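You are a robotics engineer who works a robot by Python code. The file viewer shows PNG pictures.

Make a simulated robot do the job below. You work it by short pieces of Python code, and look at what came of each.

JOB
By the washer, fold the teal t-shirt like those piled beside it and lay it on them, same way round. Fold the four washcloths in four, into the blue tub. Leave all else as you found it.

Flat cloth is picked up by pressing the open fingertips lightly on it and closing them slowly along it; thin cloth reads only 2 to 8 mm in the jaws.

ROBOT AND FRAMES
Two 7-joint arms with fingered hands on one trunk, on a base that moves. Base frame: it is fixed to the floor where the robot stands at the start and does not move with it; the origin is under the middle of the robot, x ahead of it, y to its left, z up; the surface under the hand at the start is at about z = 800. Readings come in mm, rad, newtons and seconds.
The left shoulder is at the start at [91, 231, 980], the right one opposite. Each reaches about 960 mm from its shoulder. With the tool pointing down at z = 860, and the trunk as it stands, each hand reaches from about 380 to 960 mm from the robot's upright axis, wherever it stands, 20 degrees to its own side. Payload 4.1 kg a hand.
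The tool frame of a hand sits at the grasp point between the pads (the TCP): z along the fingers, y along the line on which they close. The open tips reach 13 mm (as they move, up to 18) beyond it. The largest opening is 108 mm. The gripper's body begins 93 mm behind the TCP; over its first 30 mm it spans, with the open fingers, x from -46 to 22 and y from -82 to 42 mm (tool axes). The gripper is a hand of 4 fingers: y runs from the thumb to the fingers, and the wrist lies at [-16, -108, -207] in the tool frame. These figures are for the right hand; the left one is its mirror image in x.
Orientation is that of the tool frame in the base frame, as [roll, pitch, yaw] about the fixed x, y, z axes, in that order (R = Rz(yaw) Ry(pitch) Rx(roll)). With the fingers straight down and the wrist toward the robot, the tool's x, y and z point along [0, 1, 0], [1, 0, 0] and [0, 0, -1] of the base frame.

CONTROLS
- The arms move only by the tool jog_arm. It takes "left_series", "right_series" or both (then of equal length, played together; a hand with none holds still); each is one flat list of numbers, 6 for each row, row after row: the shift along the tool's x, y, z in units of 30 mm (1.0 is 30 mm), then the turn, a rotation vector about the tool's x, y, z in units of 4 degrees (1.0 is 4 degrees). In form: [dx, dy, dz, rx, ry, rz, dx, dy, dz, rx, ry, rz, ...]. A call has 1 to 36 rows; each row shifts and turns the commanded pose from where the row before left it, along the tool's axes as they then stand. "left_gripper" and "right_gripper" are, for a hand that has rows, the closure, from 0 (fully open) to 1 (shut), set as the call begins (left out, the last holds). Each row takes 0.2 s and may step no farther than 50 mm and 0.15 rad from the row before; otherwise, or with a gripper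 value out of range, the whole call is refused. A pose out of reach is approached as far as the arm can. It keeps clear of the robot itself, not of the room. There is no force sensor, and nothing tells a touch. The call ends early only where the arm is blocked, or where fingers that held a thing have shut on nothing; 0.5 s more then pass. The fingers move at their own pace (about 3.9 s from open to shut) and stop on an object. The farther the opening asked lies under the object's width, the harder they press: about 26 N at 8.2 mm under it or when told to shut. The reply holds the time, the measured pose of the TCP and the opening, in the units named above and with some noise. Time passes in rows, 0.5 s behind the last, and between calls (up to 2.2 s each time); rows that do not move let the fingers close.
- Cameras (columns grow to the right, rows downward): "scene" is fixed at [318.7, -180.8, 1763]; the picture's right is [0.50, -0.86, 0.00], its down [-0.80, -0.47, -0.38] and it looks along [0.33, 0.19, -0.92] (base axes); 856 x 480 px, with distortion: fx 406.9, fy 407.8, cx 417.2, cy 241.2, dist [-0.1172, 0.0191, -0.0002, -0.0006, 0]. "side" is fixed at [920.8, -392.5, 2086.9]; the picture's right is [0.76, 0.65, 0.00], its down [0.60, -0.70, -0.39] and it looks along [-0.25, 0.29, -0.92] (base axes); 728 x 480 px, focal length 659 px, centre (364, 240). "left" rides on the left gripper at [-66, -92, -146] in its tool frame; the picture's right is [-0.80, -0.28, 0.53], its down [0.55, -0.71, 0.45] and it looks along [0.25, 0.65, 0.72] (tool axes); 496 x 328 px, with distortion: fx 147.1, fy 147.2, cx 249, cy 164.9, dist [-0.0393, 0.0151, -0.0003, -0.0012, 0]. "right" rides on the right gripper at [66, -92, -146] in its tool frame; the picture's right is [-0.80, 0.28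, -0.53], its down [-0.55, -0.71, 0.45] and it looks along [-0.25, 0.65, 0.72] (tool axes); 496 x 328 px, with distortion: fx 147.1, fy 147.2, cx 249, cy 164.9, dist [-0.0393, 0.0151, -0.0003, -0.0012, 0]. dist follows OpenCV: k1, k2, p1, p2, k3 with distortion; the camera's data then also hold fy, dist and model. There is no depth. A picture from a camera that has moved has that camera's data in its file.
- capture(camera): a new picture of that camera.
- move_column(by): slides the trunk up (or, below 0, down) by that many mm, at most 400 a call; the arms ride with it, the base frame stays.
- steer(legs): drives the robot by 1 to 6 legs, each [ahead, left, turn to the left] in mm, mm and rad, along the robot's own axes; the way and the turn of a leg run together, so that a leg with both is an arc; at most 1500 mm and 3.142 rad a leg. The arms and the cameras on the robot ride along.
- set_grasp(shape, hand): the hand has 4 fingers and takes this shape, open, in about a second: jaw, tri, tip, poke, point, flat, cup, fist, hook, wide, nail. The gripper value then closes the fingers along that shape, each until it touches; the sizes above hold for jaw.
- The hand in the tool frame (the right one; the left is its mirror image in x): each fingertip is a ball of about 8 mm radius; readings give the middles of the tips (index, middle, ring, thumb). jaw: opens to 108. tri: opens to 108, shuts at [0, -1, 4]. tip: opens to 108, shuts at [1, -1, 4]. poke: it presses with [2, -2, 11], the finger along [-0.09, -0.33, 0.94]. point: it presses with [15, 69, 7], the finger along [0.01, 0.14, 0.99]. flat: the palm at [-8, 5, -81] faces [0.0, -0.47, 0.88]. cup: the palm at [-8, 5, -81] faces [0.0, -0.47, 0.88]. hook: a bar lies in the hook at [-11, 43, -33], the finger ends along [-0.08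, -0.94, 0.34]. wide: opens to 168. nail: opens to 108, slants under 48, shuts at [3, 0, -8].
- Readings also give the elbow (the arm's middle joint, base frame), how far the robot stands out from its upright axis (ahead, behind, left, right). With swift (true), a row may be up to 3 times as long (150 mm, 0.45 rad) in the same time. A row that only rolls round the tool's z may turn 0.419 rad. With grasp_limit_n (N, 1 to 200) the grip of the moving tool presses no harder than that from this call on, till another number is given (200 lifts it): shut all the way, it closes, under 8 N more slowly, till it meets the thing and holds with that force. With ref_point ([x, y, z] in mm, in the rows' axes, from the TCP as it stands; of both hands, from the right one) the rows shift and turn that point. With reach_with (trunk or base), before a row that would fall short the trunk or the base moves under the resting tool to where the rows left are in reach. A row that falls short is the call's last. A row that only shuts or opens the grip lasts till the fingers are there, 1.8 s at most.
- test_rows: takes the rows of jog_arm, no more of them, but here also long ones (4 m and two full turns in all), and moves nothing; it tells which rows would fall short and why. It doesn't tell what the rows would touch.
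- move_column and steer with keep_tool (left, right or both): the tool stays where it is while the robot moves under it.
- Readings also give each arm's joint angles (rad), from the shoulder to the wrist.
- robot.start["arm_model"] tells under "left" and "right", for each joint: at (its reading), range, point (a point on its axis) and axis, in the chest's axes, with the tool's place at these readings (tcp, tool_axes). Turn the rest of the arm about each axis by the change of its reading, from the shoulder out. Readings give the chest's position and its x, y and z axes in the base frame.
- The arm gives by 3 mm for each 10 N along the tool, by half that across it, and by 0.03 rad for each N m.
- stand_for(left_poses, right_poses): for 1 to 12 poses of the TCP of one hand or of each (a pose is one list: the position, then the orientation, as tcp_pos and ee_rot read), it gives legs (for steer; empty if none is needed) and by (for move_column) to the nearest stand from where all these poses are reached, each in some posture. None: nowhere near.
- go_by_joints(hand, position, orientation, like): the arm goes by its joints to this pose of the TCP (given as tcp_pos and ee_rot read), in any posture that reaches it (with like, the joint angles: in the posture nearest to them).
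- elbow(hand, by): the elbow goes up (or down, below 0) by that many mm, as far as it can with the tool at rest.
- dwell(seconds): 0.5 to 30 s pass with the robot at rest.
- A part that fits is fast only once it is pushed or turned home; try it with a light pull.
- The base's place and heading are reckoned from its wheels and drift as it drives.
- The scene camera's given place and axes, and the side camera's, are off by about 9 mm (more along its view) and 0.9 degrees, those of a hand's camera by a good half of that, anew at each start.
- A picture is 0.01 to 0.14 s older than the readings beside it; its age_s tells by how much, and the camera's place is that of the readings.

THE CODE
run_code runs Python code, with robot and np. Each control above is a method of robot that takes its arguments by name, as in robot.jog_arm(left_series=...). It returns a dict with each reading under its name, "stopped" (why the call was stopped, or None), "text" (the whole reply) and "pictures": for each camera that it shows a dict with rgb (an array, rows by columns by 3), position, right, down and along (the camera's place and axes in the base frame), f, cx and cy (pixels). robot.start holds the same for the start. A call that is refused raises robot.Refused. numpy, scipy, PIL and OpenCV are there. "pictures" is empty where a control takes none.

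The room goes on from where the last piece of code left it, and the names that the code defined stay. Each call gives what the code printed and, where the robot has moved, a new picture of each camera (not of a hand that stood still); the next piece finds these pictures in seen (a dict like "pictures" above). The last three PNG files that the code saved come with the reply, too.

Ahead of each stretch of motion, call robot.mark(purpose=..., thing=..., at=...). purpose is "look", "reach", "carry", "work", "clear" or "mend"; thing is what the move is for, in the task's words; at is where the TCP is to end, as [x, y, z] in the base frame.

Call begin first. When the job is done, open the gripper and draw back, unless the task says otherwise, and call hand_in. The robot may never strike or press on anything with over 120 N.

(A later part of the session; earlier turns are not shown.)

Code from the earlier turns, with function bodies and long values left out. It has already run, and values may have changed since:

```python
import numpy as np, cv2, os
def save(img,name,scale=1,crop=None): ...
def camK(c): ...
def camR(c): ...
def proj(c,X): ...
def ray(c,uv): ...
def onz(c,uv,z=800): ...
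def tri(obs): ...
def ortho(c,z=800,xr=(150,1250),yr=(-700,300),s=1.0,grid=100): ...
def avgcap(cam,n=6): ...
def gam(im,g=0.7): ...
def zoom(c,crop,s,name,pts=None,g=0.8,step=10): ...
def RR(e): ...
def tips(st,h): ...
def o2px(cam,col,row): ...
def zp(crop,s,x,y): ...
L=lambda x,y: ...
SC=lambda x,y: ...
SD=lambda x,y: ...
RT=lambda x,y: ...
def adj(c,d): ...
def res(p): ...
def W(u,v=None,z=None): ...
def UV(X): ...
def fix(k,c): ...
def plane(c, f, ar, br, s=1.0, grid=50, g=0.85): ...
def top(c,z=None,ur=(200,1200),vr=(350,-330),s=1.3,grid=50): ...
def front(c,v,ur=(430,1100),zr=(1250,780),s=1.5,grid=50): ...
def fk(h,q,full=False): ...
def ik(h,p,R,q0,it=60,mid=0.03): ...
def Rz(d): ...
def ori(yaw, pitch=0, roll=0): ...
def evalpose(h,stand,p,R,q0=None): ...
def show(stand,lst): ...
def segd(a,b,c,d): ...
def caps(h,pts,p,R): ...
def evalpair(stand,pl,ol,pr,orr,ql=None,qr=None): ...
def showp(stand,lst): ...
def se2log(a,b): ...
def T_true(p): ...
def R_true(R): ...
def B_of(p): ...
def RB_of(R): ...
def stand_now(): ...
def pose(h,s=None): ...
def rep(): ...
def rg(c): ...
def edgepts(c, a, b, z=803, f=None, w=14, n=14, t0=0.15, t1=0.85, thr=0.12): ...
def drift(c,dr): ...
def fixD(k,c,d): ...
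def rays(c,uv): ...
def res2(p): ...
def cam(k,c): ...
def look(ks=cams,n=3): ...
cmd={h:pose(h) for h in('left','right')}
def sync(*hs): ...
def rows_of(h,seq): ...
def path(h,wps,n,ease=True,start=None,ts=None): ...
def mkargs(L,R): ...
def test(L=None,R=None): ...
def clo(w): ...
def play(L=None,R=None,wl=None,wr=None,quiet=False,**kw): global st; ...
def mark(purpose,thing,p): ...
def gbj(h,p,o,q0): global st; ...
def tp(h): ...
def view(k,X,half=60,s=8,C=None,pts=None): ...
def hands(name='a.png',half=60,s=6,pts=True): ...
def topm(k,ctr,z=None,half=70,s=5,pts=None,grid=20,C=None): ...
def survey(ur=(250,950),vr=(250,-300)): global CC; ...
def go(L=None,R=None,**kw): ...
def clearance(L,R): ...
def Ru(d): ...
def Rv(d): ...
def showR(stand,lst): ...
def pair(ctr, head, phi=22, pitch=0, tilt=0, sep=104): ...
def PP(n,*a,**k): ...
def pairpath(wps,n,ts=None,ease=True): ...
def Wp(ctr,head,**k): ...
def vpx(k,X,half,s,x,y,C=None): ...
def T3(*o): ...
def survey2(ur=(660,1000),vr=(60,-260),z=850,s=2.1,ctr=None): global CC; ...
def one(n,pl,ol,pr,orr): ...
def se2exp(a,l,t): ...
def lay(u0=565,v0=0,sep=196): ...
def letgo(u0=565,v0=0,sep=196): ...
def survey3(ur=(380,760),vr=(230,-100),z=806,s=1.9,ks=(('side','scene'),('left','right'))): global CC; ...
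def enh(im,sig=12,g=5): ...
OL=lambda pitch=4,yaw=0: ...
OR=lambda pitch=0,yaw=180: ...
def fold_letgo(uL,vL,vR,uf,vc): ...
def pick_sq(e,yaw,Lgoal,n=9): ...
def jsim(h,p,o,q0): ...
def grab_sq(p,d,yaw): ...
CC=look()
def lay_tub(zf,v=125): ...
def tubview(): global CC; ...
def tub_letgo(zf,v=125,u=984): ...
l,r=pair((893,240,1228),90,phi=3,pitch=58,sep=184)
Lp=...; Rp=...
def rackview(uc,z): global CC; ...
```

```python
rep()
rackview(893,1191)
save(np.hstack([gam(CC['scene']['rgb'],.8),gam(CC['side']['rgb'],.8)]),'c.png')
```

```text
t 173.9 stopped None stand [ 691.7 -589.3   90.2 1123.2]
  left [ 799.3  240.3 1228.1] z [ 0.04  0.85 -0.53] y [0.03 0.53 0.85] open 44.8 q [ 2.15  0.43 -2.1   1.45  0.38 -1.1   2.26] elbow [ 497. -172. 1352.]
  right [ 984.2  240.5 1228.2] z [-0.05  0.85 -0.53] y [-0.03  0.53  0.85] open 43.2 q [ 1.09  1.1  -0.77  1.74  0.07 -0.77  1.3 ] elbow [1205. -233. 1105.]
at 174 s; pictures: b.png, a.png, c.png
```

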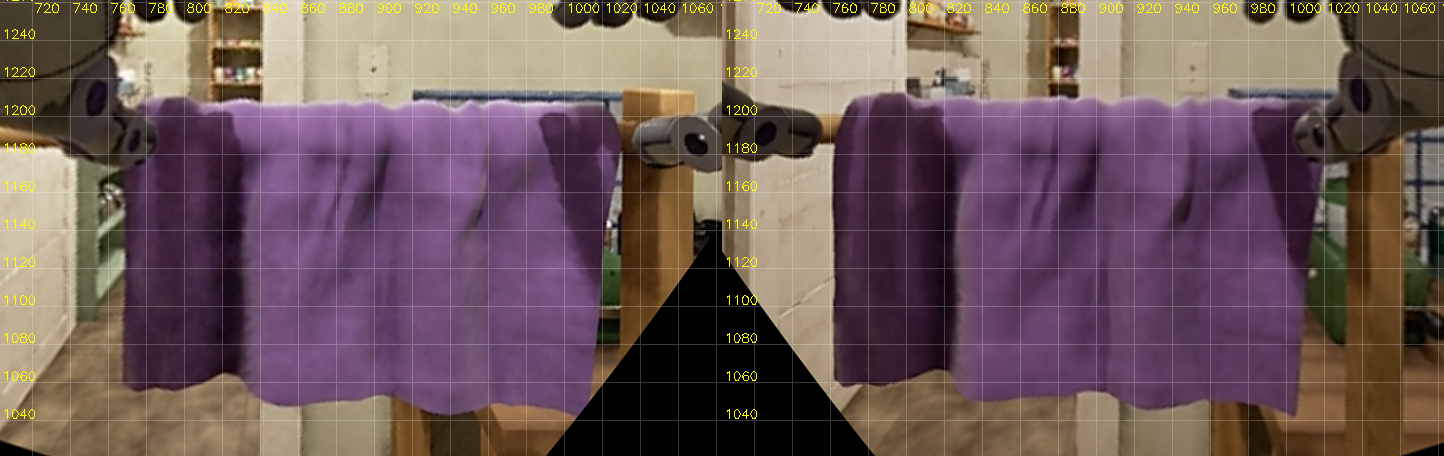

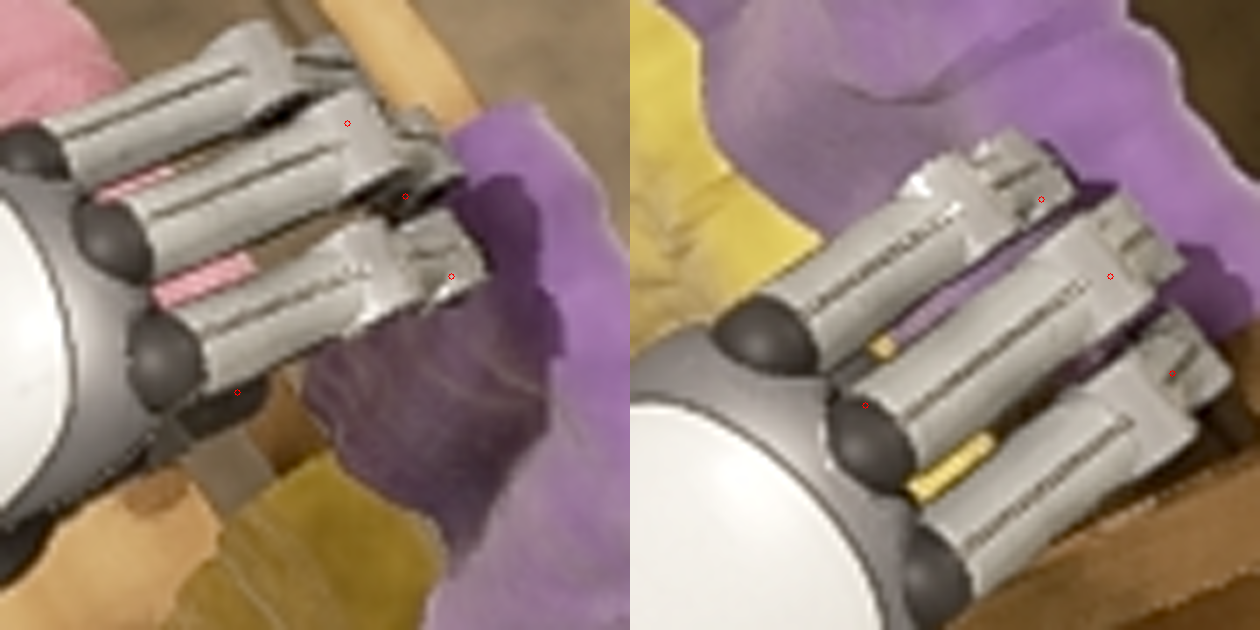

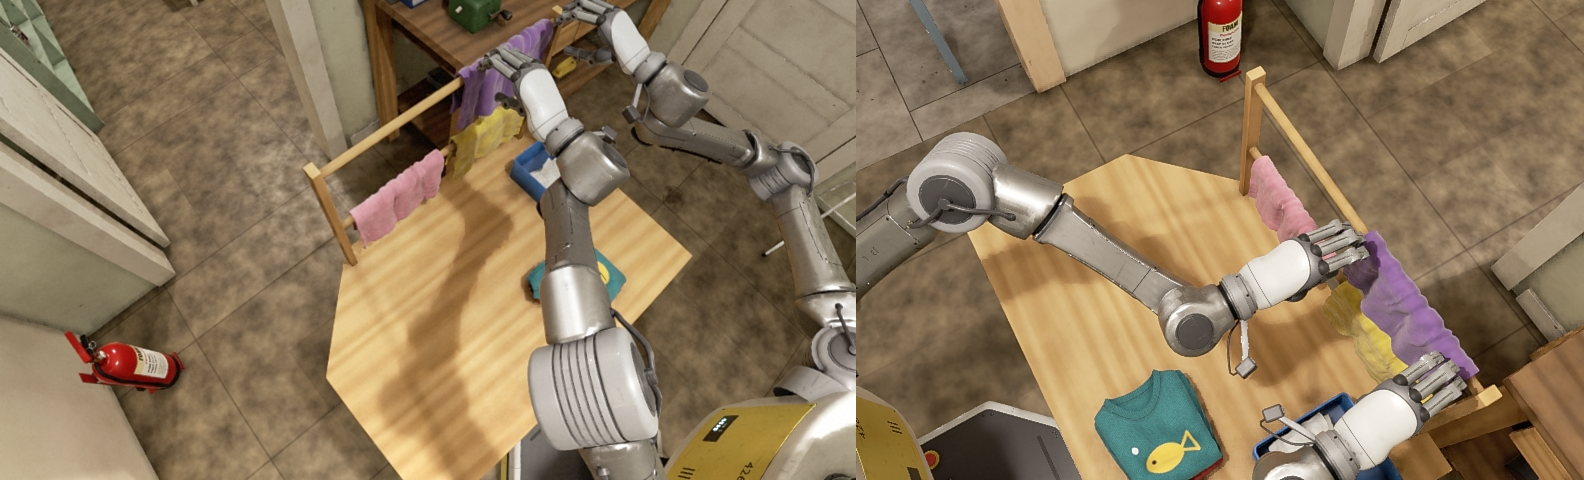

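```python
uc,zr=893,1191
sync()
mark('reach','purple washcloth',(uc-92,297,zr+4))
Lp,Rp=pairpath([Wp((uc,297,zr+4),90,phi=2,pitch=58,sep=184)],5)
ok=go(Lp,Rp); rep()
CC=look(); hands('a.png',70,5)
```

```text
left at [ 801.2  296.9 1195.6] off [ 0.2 -0.1  0.6] rot [ 0.4 -0.  -0.1] open 44.8 tips [[-8.0, 29.0, 4.0], [10.0, 31.0, 4.0], [28.0, 31.0, 0.0], [2.0, -31.0, 3.0]]
  right at [ 985.1  296.7 1195.5] off [ 0.1 -0.3  0.5] rot [ 0.2 -0.2  0.1] open 43.2 tips [[9.0, 30.0, 4.0], [-9.0, 31.0, 4.0], [-28.0, 31.0, 0.0], [-3.0, -31.0, 3.0]]
t 175.5 stopped None stand [ 691.7 -589.3   90.2 1124.3]
  left [ 801.2  296.9 1195.6] z [ 0.03  0.85 -0.52] y [0.02 0.52 0.85] open 44.8 q [ 2.05  0.33 -2.14  1.19  0.35 -0.98  2.28] elbow [ 522. -150. 1304.]
  right [ 985.1  296.7 1195.5] z [-0.03  0.85 -0.53] y [-0.02  0.53  0.85] open 43.2 q [ 1.09  0.97 -0.78  1.51 -0.03 -0.66  1.3 ] elbow [1171. -204. 1081.]
at 178 s; pictures: scene, right, left, side, a.png
```

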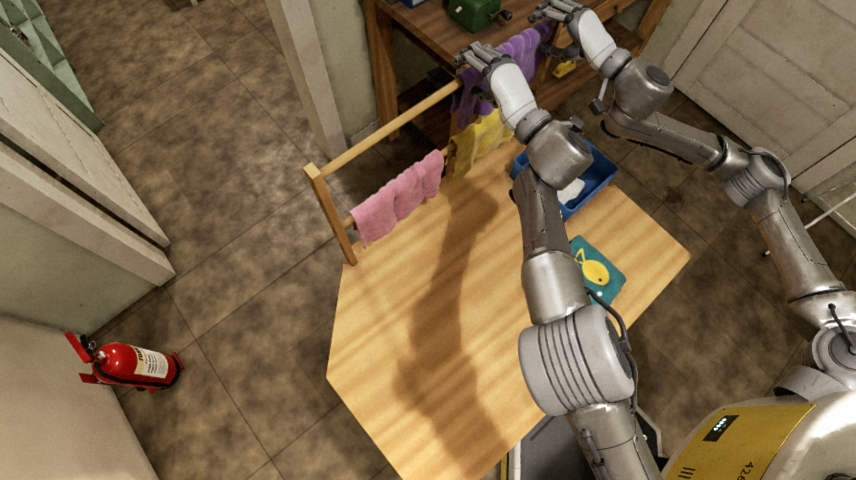

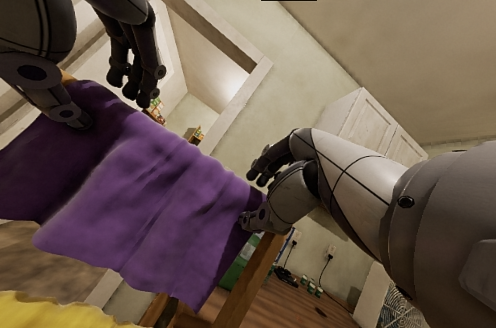

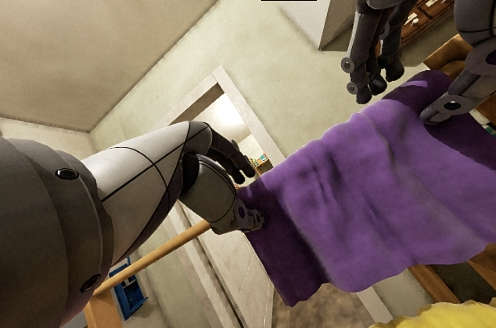

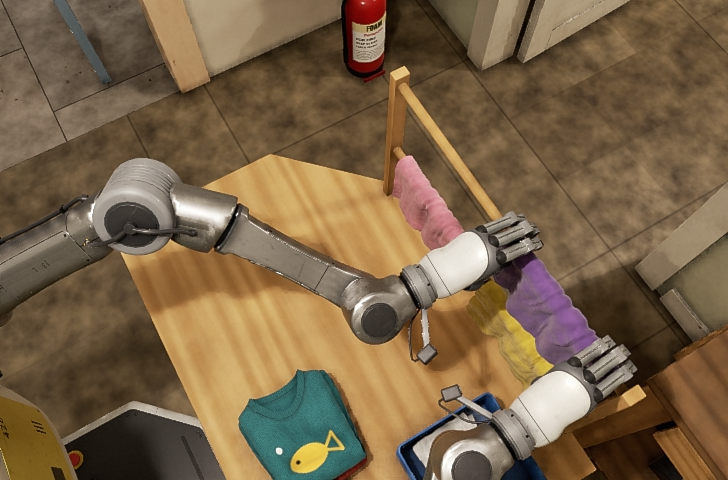

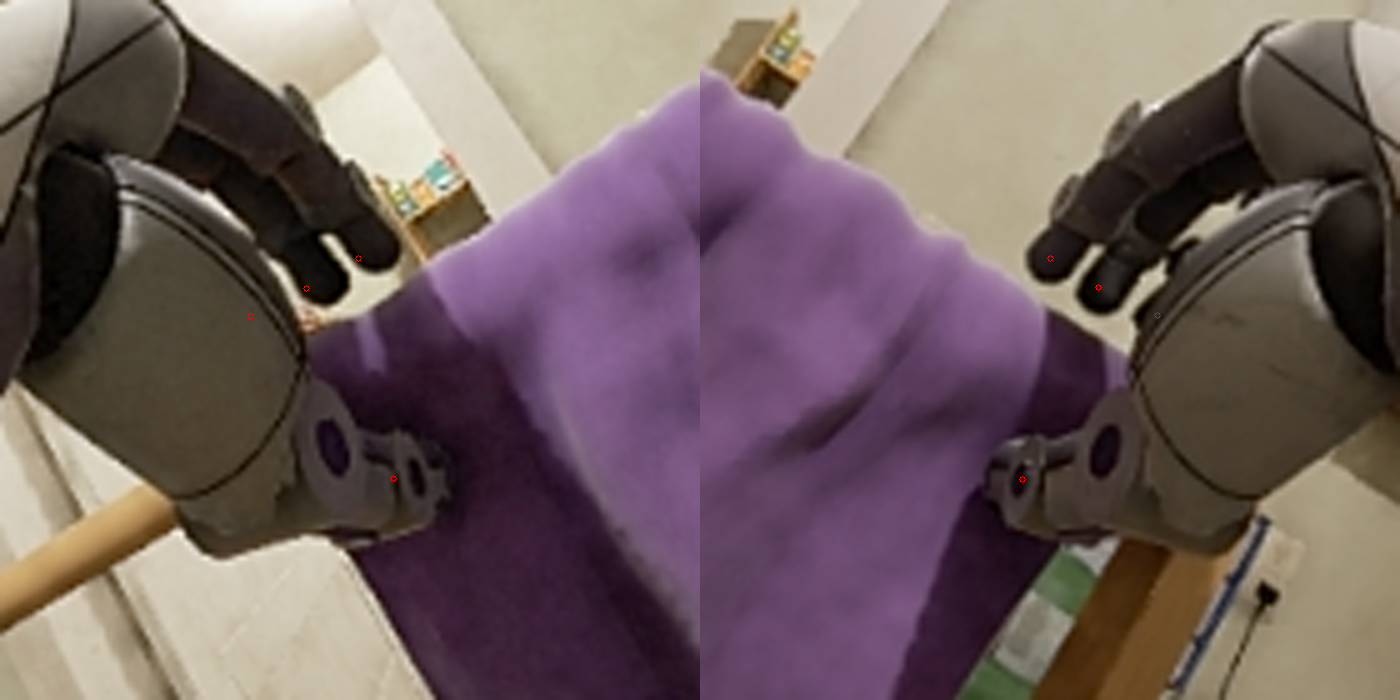

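```python
mark('carry','purple washcloth',(565-98,25,824))
go([cmd['left']]*5,[cmd['right']]*5,wl=0,wr=0,grasp_limit_n=8)
zt=np.array([0,np.sin(np.radians(58)),-np.cos(np.radians(58))])
c=np.array([uc,297,zr+5.])-24*zt
Lp,Rp=pairpath([Wp(c,90,phi=2,pitch=58,sep=184)],12,ease=False)
go(Lp,Rp,wl=0,wr=0); rep()
CC=look(); hands('a.png',70,5)
```

```text
left at [ 801.   295.4 1198.6] off [-0.  -1.6  3.6] rot [ 0.6 -0.  -0. ] open 10.9 tips [[-9.0, 12.0, 4.0], [10.0, 13.0, 5.0], [28.0, 10.0, 1.0], [1.0, -19.0, 4.0]]
  right at [ 984.8  294.4 1199.6] off [-0.2 -2.6  4.6] rot [ 0.4 -0.2  0.1] open 8.0 tips [[9.0, 14.0, 6.0], [-10.0, 12.0, 4.0], [-27.0, 10.0, -0.0], [-1.0, -18.0, 4.0]]
  left at [ 801.7  277.8 1208.7] off [ 0.7  1.2 -0. ] rot [ 0.3 -0.  -0. ] open 4.8 tips [[-8.0, 7.0, 4.0], [11.0, 8.0, 4.0], [28.0, 7.0, 0.0], [-1.0, -11.0, 1.0]]
  right at [ 984.9  276.8 1209.6] off [-0.1  0.1  0.9] rot [ 0.1 -0.1  0.1] open 2.9 tips [[9.0, 6.0, 4.0], [-10.0, 10.0, 4.0], [-27.0, 8.0, 1.0], [-0.0, -13.0, 2.0]]
t 184.8 stopped None stand [ 691.7 -589.3   90.2 1123.6]
  left [ 801.7  277.8 1208.7] z [ 0.03  0.85 -0.53] y [0.02 0.53 0.85] open 4.8 q [ 2.09  0.36 -2.13  1.28  0.37 -1.02  2.28] elbow [ 515. -159. 1323.]
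  right [ 984.9  276.8 1209.6] z [-0.03  0.85 -0.53] y [-0.02  0.53  0.85] open 2.9 q [ 1.09  1.01 -0.78  1.6   0.02 -0.71  1.28] elbow [1183. -214. 1090.]
at 185 s; pictures: scene, right, left, side, a.png
```

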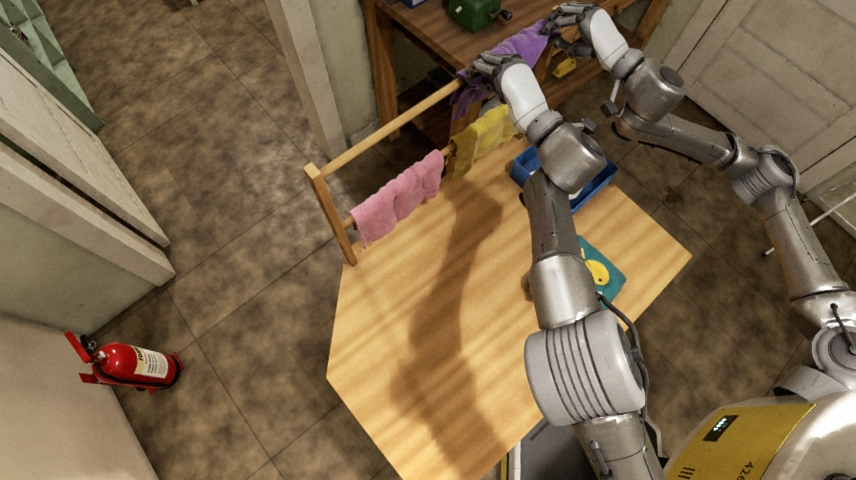

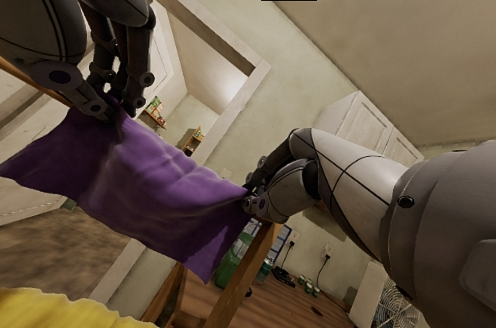

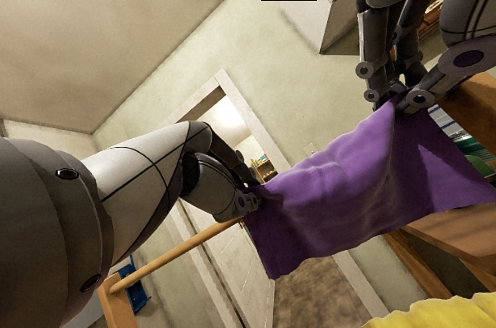

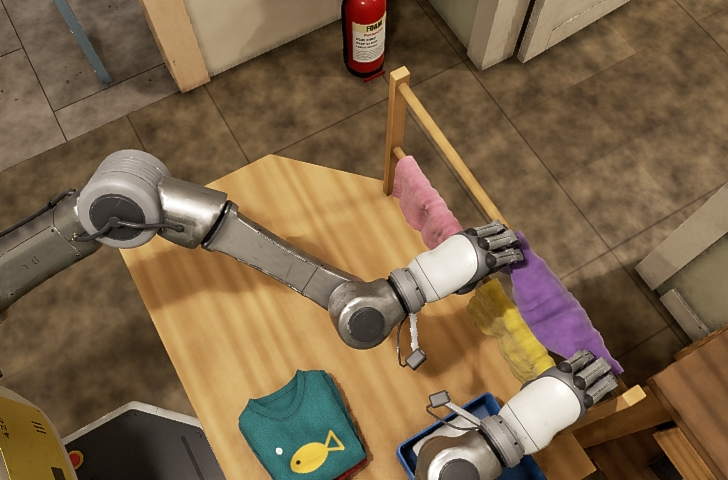

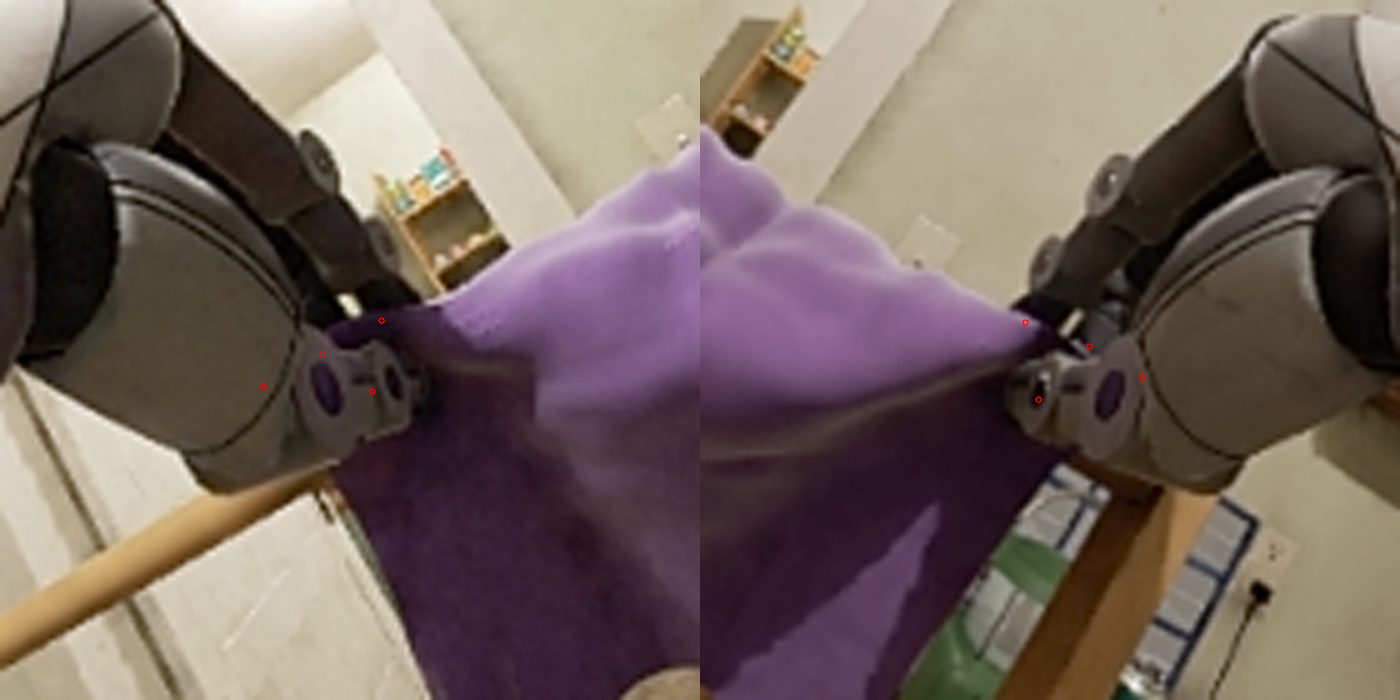

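```python
Lp,Rp=pairpath([Wp((uc,225,zr+54),90,phi=2,pitch=56,sep=188),Wp((uc-15,145,zr+34),90,phi=3,pitch=48,sep=192),Wp((720,140,1120),90,phi=4,pitch=38,sep=194),Wp((570,170,1000),90,phi=4,pitch=30,sep=194)],24)
print(max(np.linalg.norm(Lp[i+1][0]-Lp[i][0]) for i in range(len(Lp)-1)))
print(clearance(Lp,Rp))
ok=go(Lp,Rp,wl=0,wr=0,grasp_limit_n=14); rep()
CC=look(); save(np.vstack([np.hstack([front(CC[k],170,(400,760),(1050,810),1.9,20) for k in ks]) for ks in (('left','right'),)]),'b.png')
```

```text
33.809738569511
[29. 30. 31. 32. 34. 37. 40. 43. 45. 46. 47. 47. 48. 49. 49. 49. 49. 49. 48. 48. 48. 48. 48. 48.]
  left at [473.3 171.8 999.6] off [ 0.3  1.8 -0.4] rot [-0.  -0.2 -0.2] open 2.6 tips [[-10.0, 7.0, 4.0], [10.0, 7.0, 4.0], [27.0, 3.0, -0.0], [-1.0, -9.0, 4.0]]
  right at [667.  169.3 999.4] off [ 0.  -0.7 -0.6] rot [ 0.3 -0.3  0.3] open 0.3 tips [[8.0, 5.0, 4.0], [-10.0, 7.0, 5.0], [-27.0, -2.0, -1.0], [1.0, -11.0, 3.0]]
t 191.0 stopped None stand [ 691.7 -589.3   90.2 1124.1]
  left [473.3 171.8 999.6] z [ 0.04  0.5  -0.87] y [0.06 0.86 0.5 ] open 2.6 q [ 1.81  1.15 -2.13  1.94  0.11 -0.78  2.13] elbow [ 214. -230. 1275.]
  right [667.  169.3 999.4] z [-0.03  0.5  -0.86] y [-0.07  0.86  0.5 ] open 0.3 q [ 1.25  0.54 -1.18  1.78  0.19 -1.41  1.43] elbow [1015. -131. 1054.]
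at 193 s; pictures: scene, right, left, side, b.png
```

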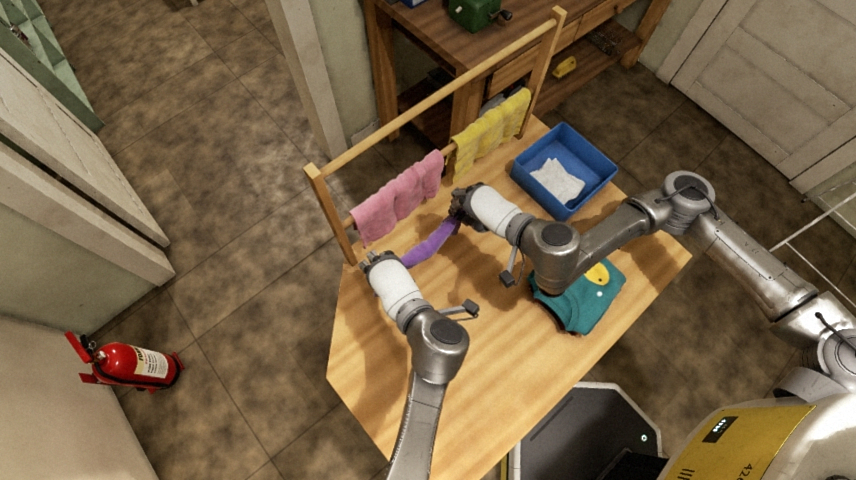

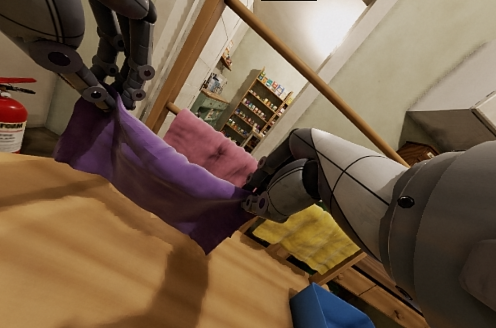

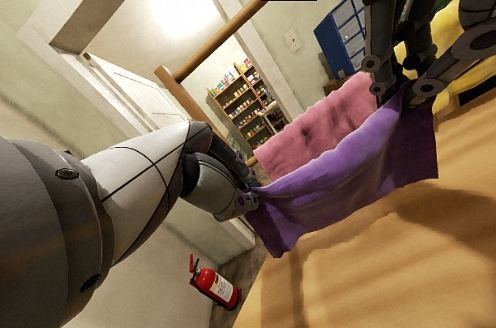

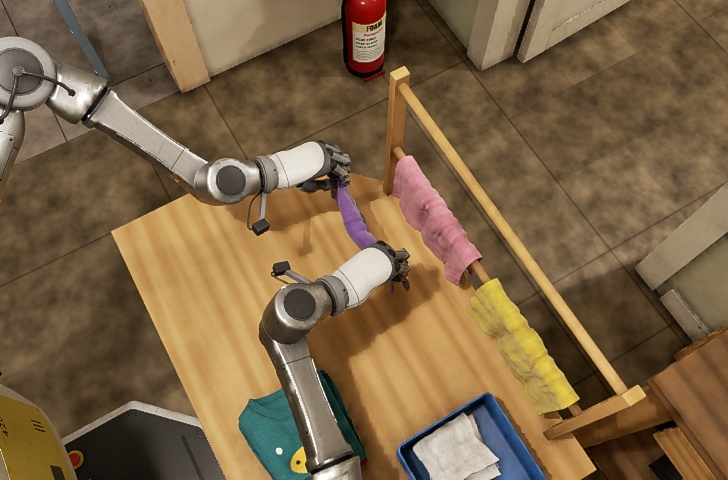

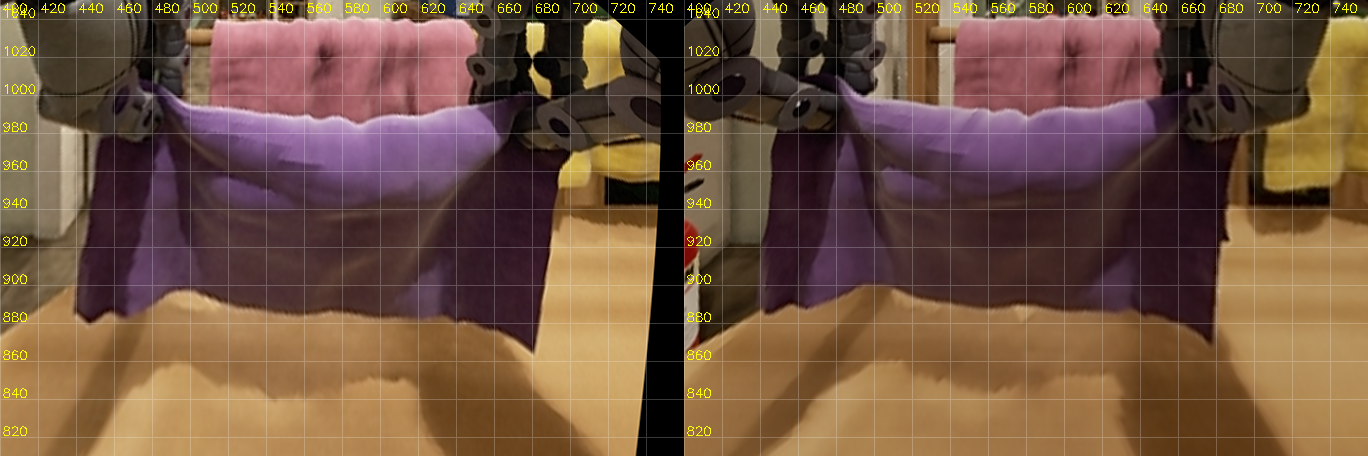

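```python
mark('work','fold purple washcloth',(467,29,824))
ok=lay(565,25,196); rep()
survey3((380,760),(250,-80))
```

```text
left at [467.8  30.8 823.4] off [ 0.8  1.8 -0.6] rot [ 0.3 -0.2 -0.1] open 2.6 tips [[-10.0, 7.0, 4.0], [10.0, 7.0, 4.0], [27.0, 3.0, -0.0], [-1.0, -9.0, 4.0]]
  right at [663.7  27.5 823.5] off [ 0.7 -1.5 -0.5] rot [ 0.  -0.2  0.3] open 0.3 tips [[8.0, 5.0, 4.0], [-10.0, 7.0, 5.0], [-27.0, -2.0, -1.0], [1.0, -11.0, 3.0]]
t 195.7 stopped None stand [ 691.7 -589.3   90.2 1124.3]
  left [467.8  30.8 823.4] z [ 0.04  0.58 -0.82] y [0.06 0.81 0.58] open 2.6 q [ 1.32  1.13 -2.14  2.13 -0.47 -1.25  2.34] elbow [ 178. -233. 1137.]
  right [663.7  27.5 823.5] z [-0.04  0.57 -0.82] y [-0.06  0.82  0.57] open 0.3 q [ 0.9   0.48 -1.45  1.95 -0.34 -1.56  1.66] elbow [1031. -196.  919.]
at 196 s; pictures: scene, right, left, side, b.png
```

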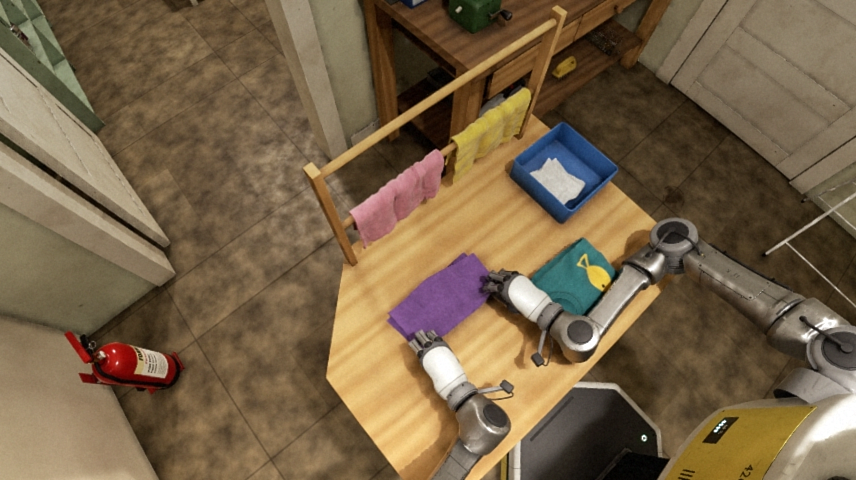

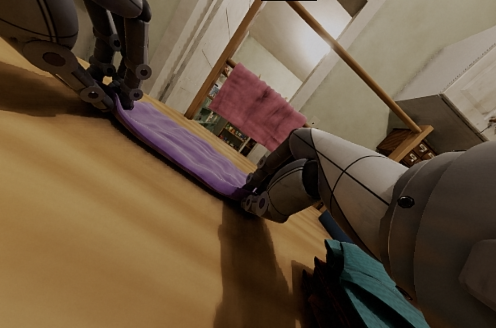

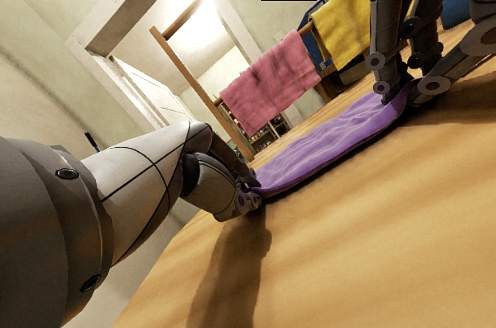

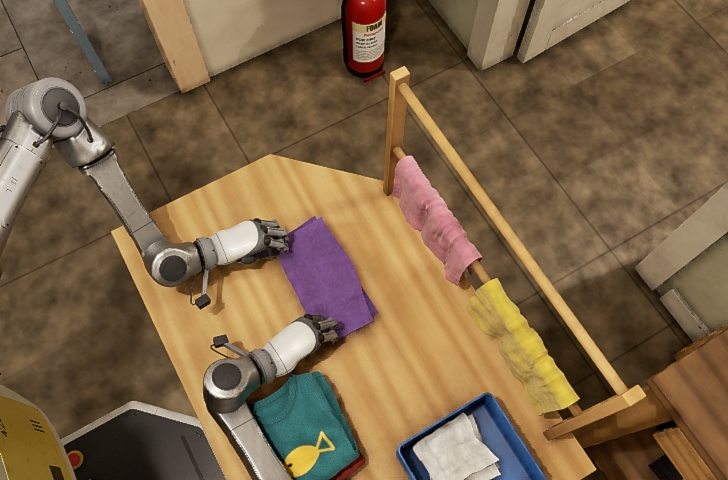

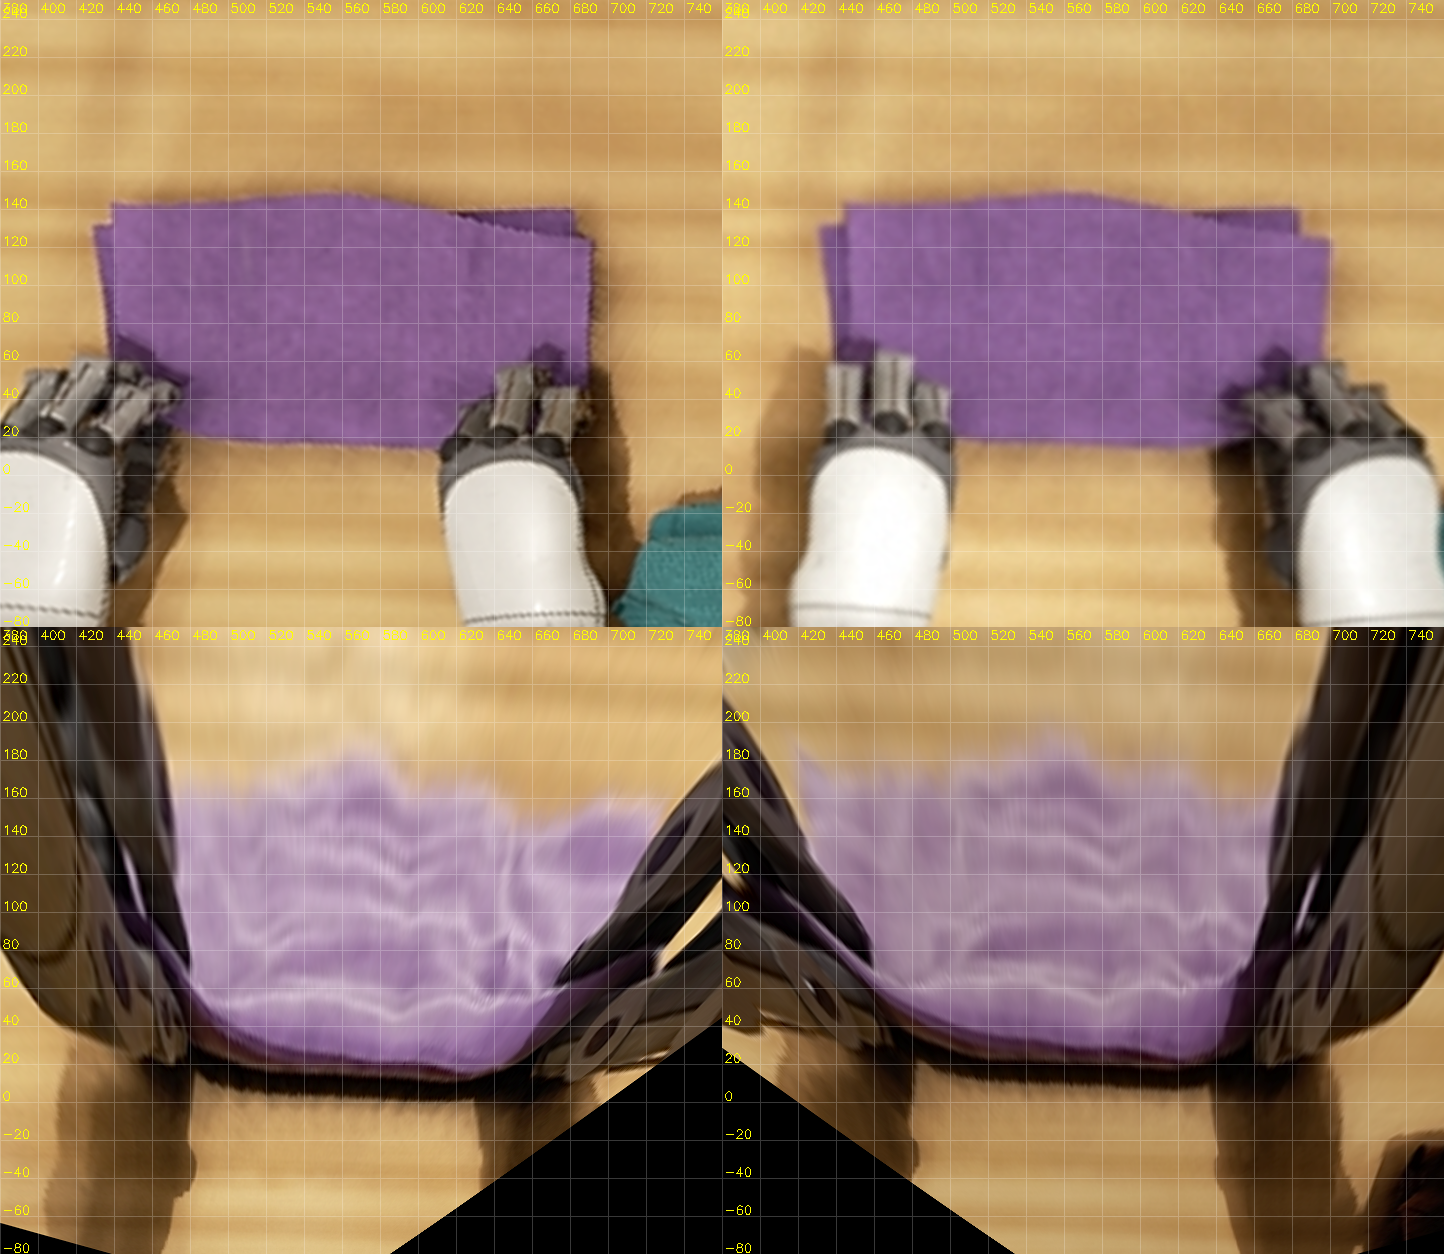

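```python
mark('clear','purple washcloth',(440,-5,890))
Lp,Rp=letgo(565,25,196)
Lp+=path('left',[((440,-5,890),(60,0))],5,start=Lp[-1],ease=False); Rp+=path('right',[((670,-15,905),(115,0))],5,start=Rp[-1],ease=False)
ok=go(Lp,Rp,wl=32,wr=32); rep()
survey3((380,760),(250,-80))
```

```text
left at [441.2  -2.9 888.7] off [ 1.2  2.1 -1.3] rot [ 0.1 -0.3 -0.3] open 34.2 tips [[-10.0, 24.0, 3.0], [10.0, 24.0, 4.0], [28.0, 24.0, -0.0], [2.0, -25.0, 3.0]]
  right at [671.  -16.  904.6] off [ 1.  -1.  -0.4] rot [ 0.1 -0.4 -0. ] open 31.7 tips [[9.0, 24.0, 4.0], [-10.0, 24.0, 4.0], [-27.0, 24.0, 0.0], [-1.0, -25.0, 3.0]]
t 198.9 stopped None stand [ 691.7 -589.3   90.2 1124.4]
  left [441.2  -2.9 888.7] z [ 0.  0. -1.] y [0.51 0.86 0.  ] open 34.2 q [ 1.79  1.37 -2.21  2.23  0.69 -0.44  1.24] elbow [ 157. -294. 1271.]
  right [671.  -16.  904.6] z [ 0.01  0.   -1.  ] y [-0.42  0.91 -0.  ] open 31.7 q [ 1.06  0.57 -1.03  2.18  0.68 -1.61  1.15] elbow [1049. -159.  996.]
at 199 s; pictures: scene, right, left, side, b.png
```

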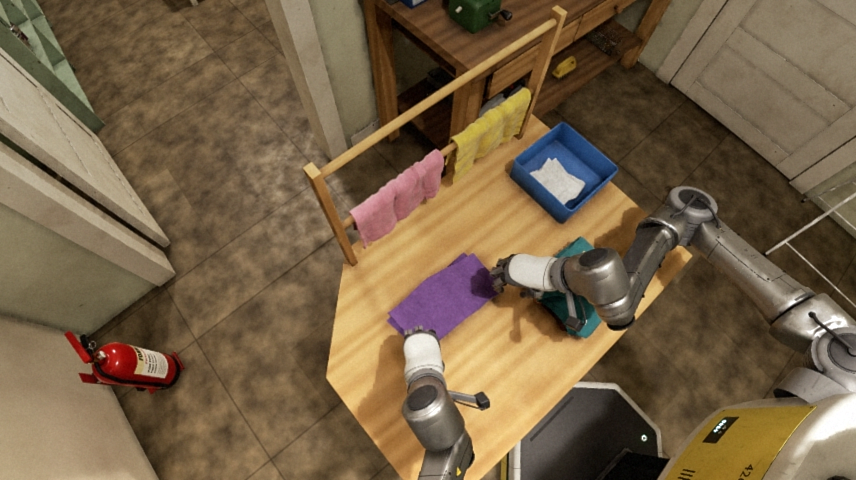

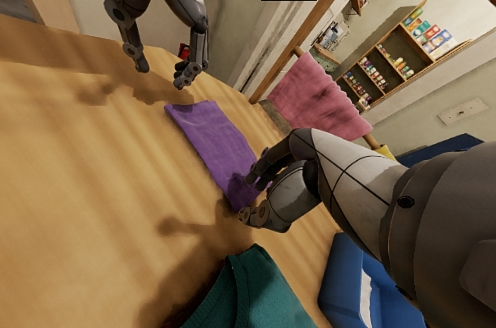

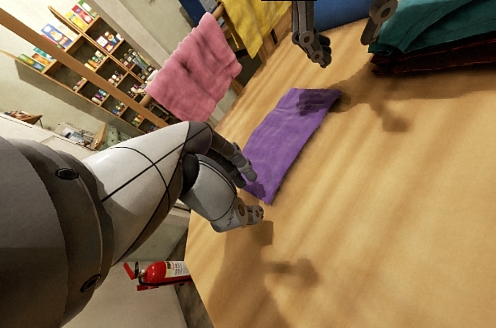

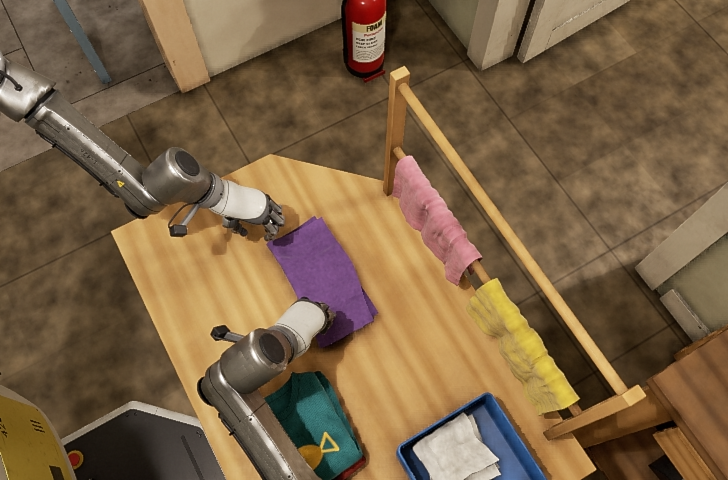

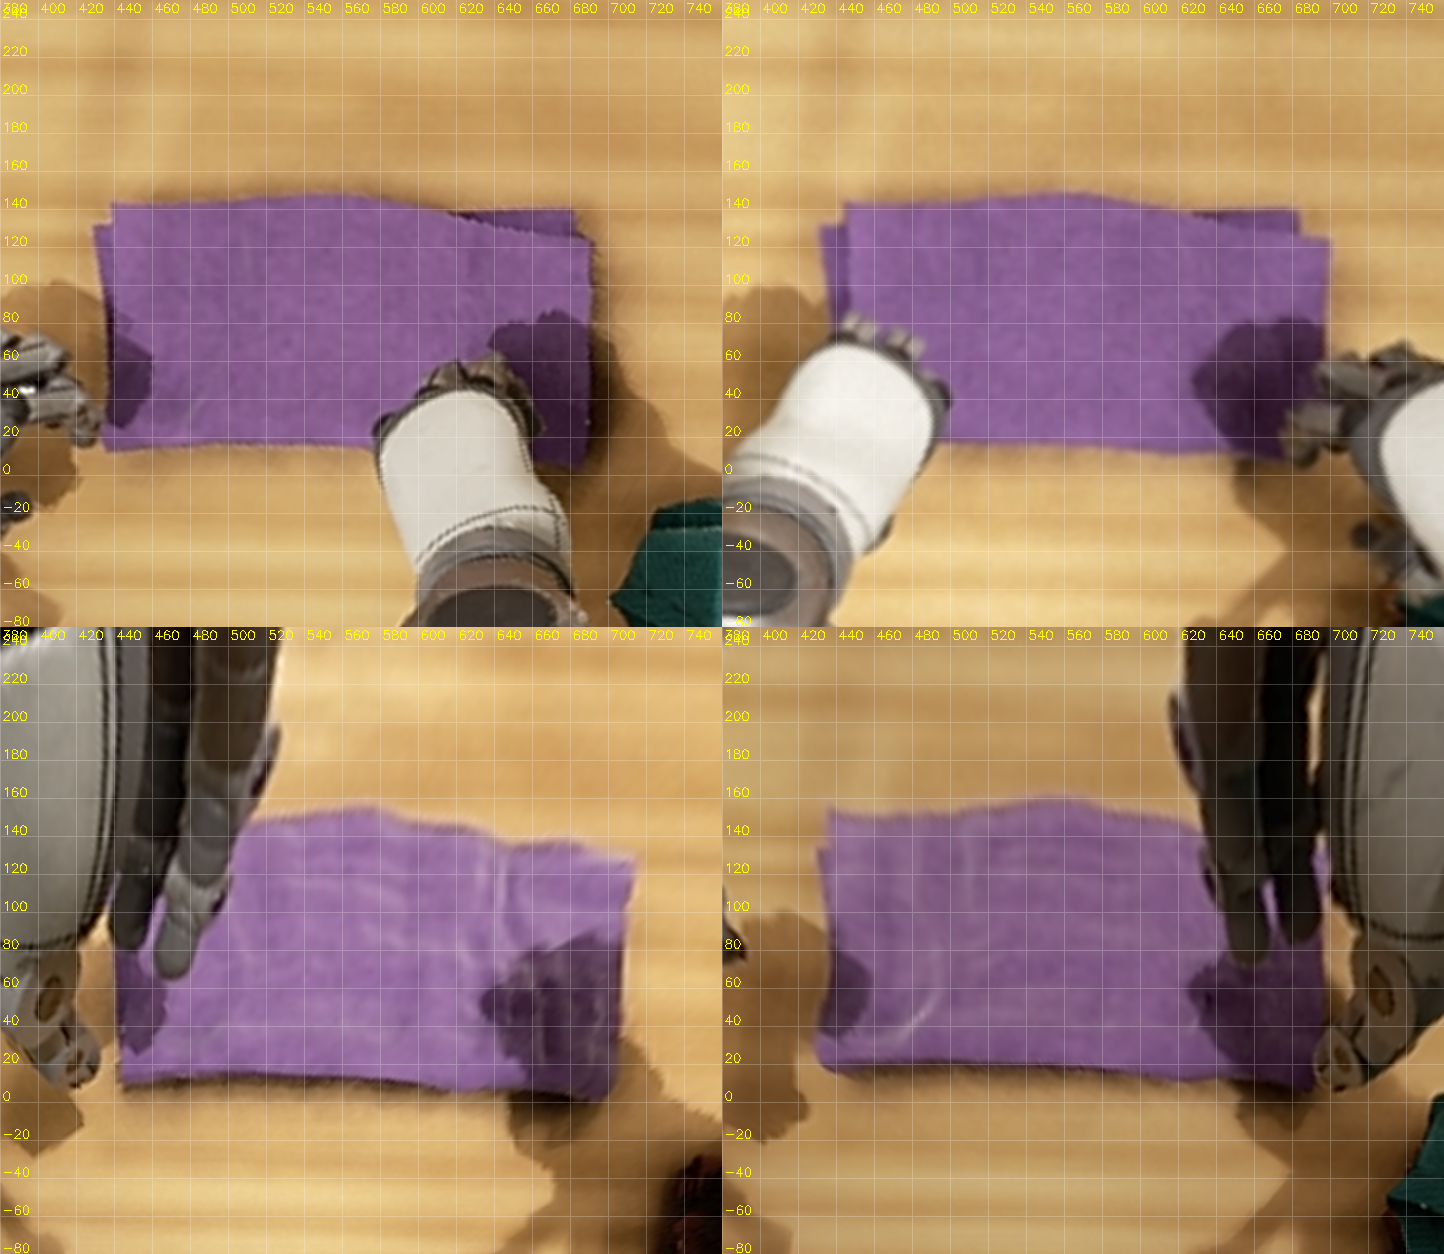

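```python
vL,vR=118,29
mark('reach','purple washcloth',(446,vL,813))
Lp=path('left',[((425,vL-20,890),OL(2,22)),((446,vL,842),OL()),((446,vL,813),OL())],14)
Rp=path('right',[((570,vR-25,895),OR(0,155)),((456,vR,845),OR()),((454,vR,813),OR())],14)
print(clearance(Lp,Rp))
ok=go(Lp,Rp,wl=32,wr=32); rep()
CC=look(); hands('a.png',70,5)
for h in('left','right'): print(np.round(tp(h)))
```

```text
[153. 147. 140. 130. 117. 104.  90.  77.  57.  45.  41.  44.  43.  43.]
  left at [448.  120.4 815.4] off [2.  2.4 2.4] rot [ 0.2 -0.3 -0.1] open 34.6 tips [[-10.0, 24.0, 3.0], [10.0, 24.0, 3.0], [28.0, 24.0, -0.0], [2.0, -25.0, 3.0]]
  right at [455.3  26.8 816.5] off [ 1.3 -2.2  3.5] rot [ 0.3 -0.2  0.3] open 32.6 tips [[9.0, 24.0, 4.0], [-10.0, 24.0, 4.0], [-27.0, 24.0, 0.0], [-1.0, -25.0, 3.0]]
t 202.2 stopped None stand [ 691.8 -589.2   90.2 1124.7]
  left [448.  120.4 815.4] z [ 0.07 -0.15 -0.99] y [1.   0.01 0.07] open 34.6 q [ 1.35  0.82 -1.43  0.96  2.43 -1.27 -1.32] elbow [ 278. -158. 1121.]
  right [455.3  26.8 816.5] z [ 0.    0.11 -0.99] y [-1.   -0.01 -0.  ] open 32.6 q [ 1.29  0.17 -1.2   1.37  1.26 -0.96 -0.21] elbow [ 874. -131. 1026.]
[[472. 110. 815.]
 [472. 130. 813.]
 [472. 148. 813.]
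 [424. 122. 810.]]
[[431.  19. 811.]
 [431.  37. 814.]
 [431.  54. 819.]
 [481.  28. 814.]]
at 202 s; pictures: scene, right, left, side, a.png
```

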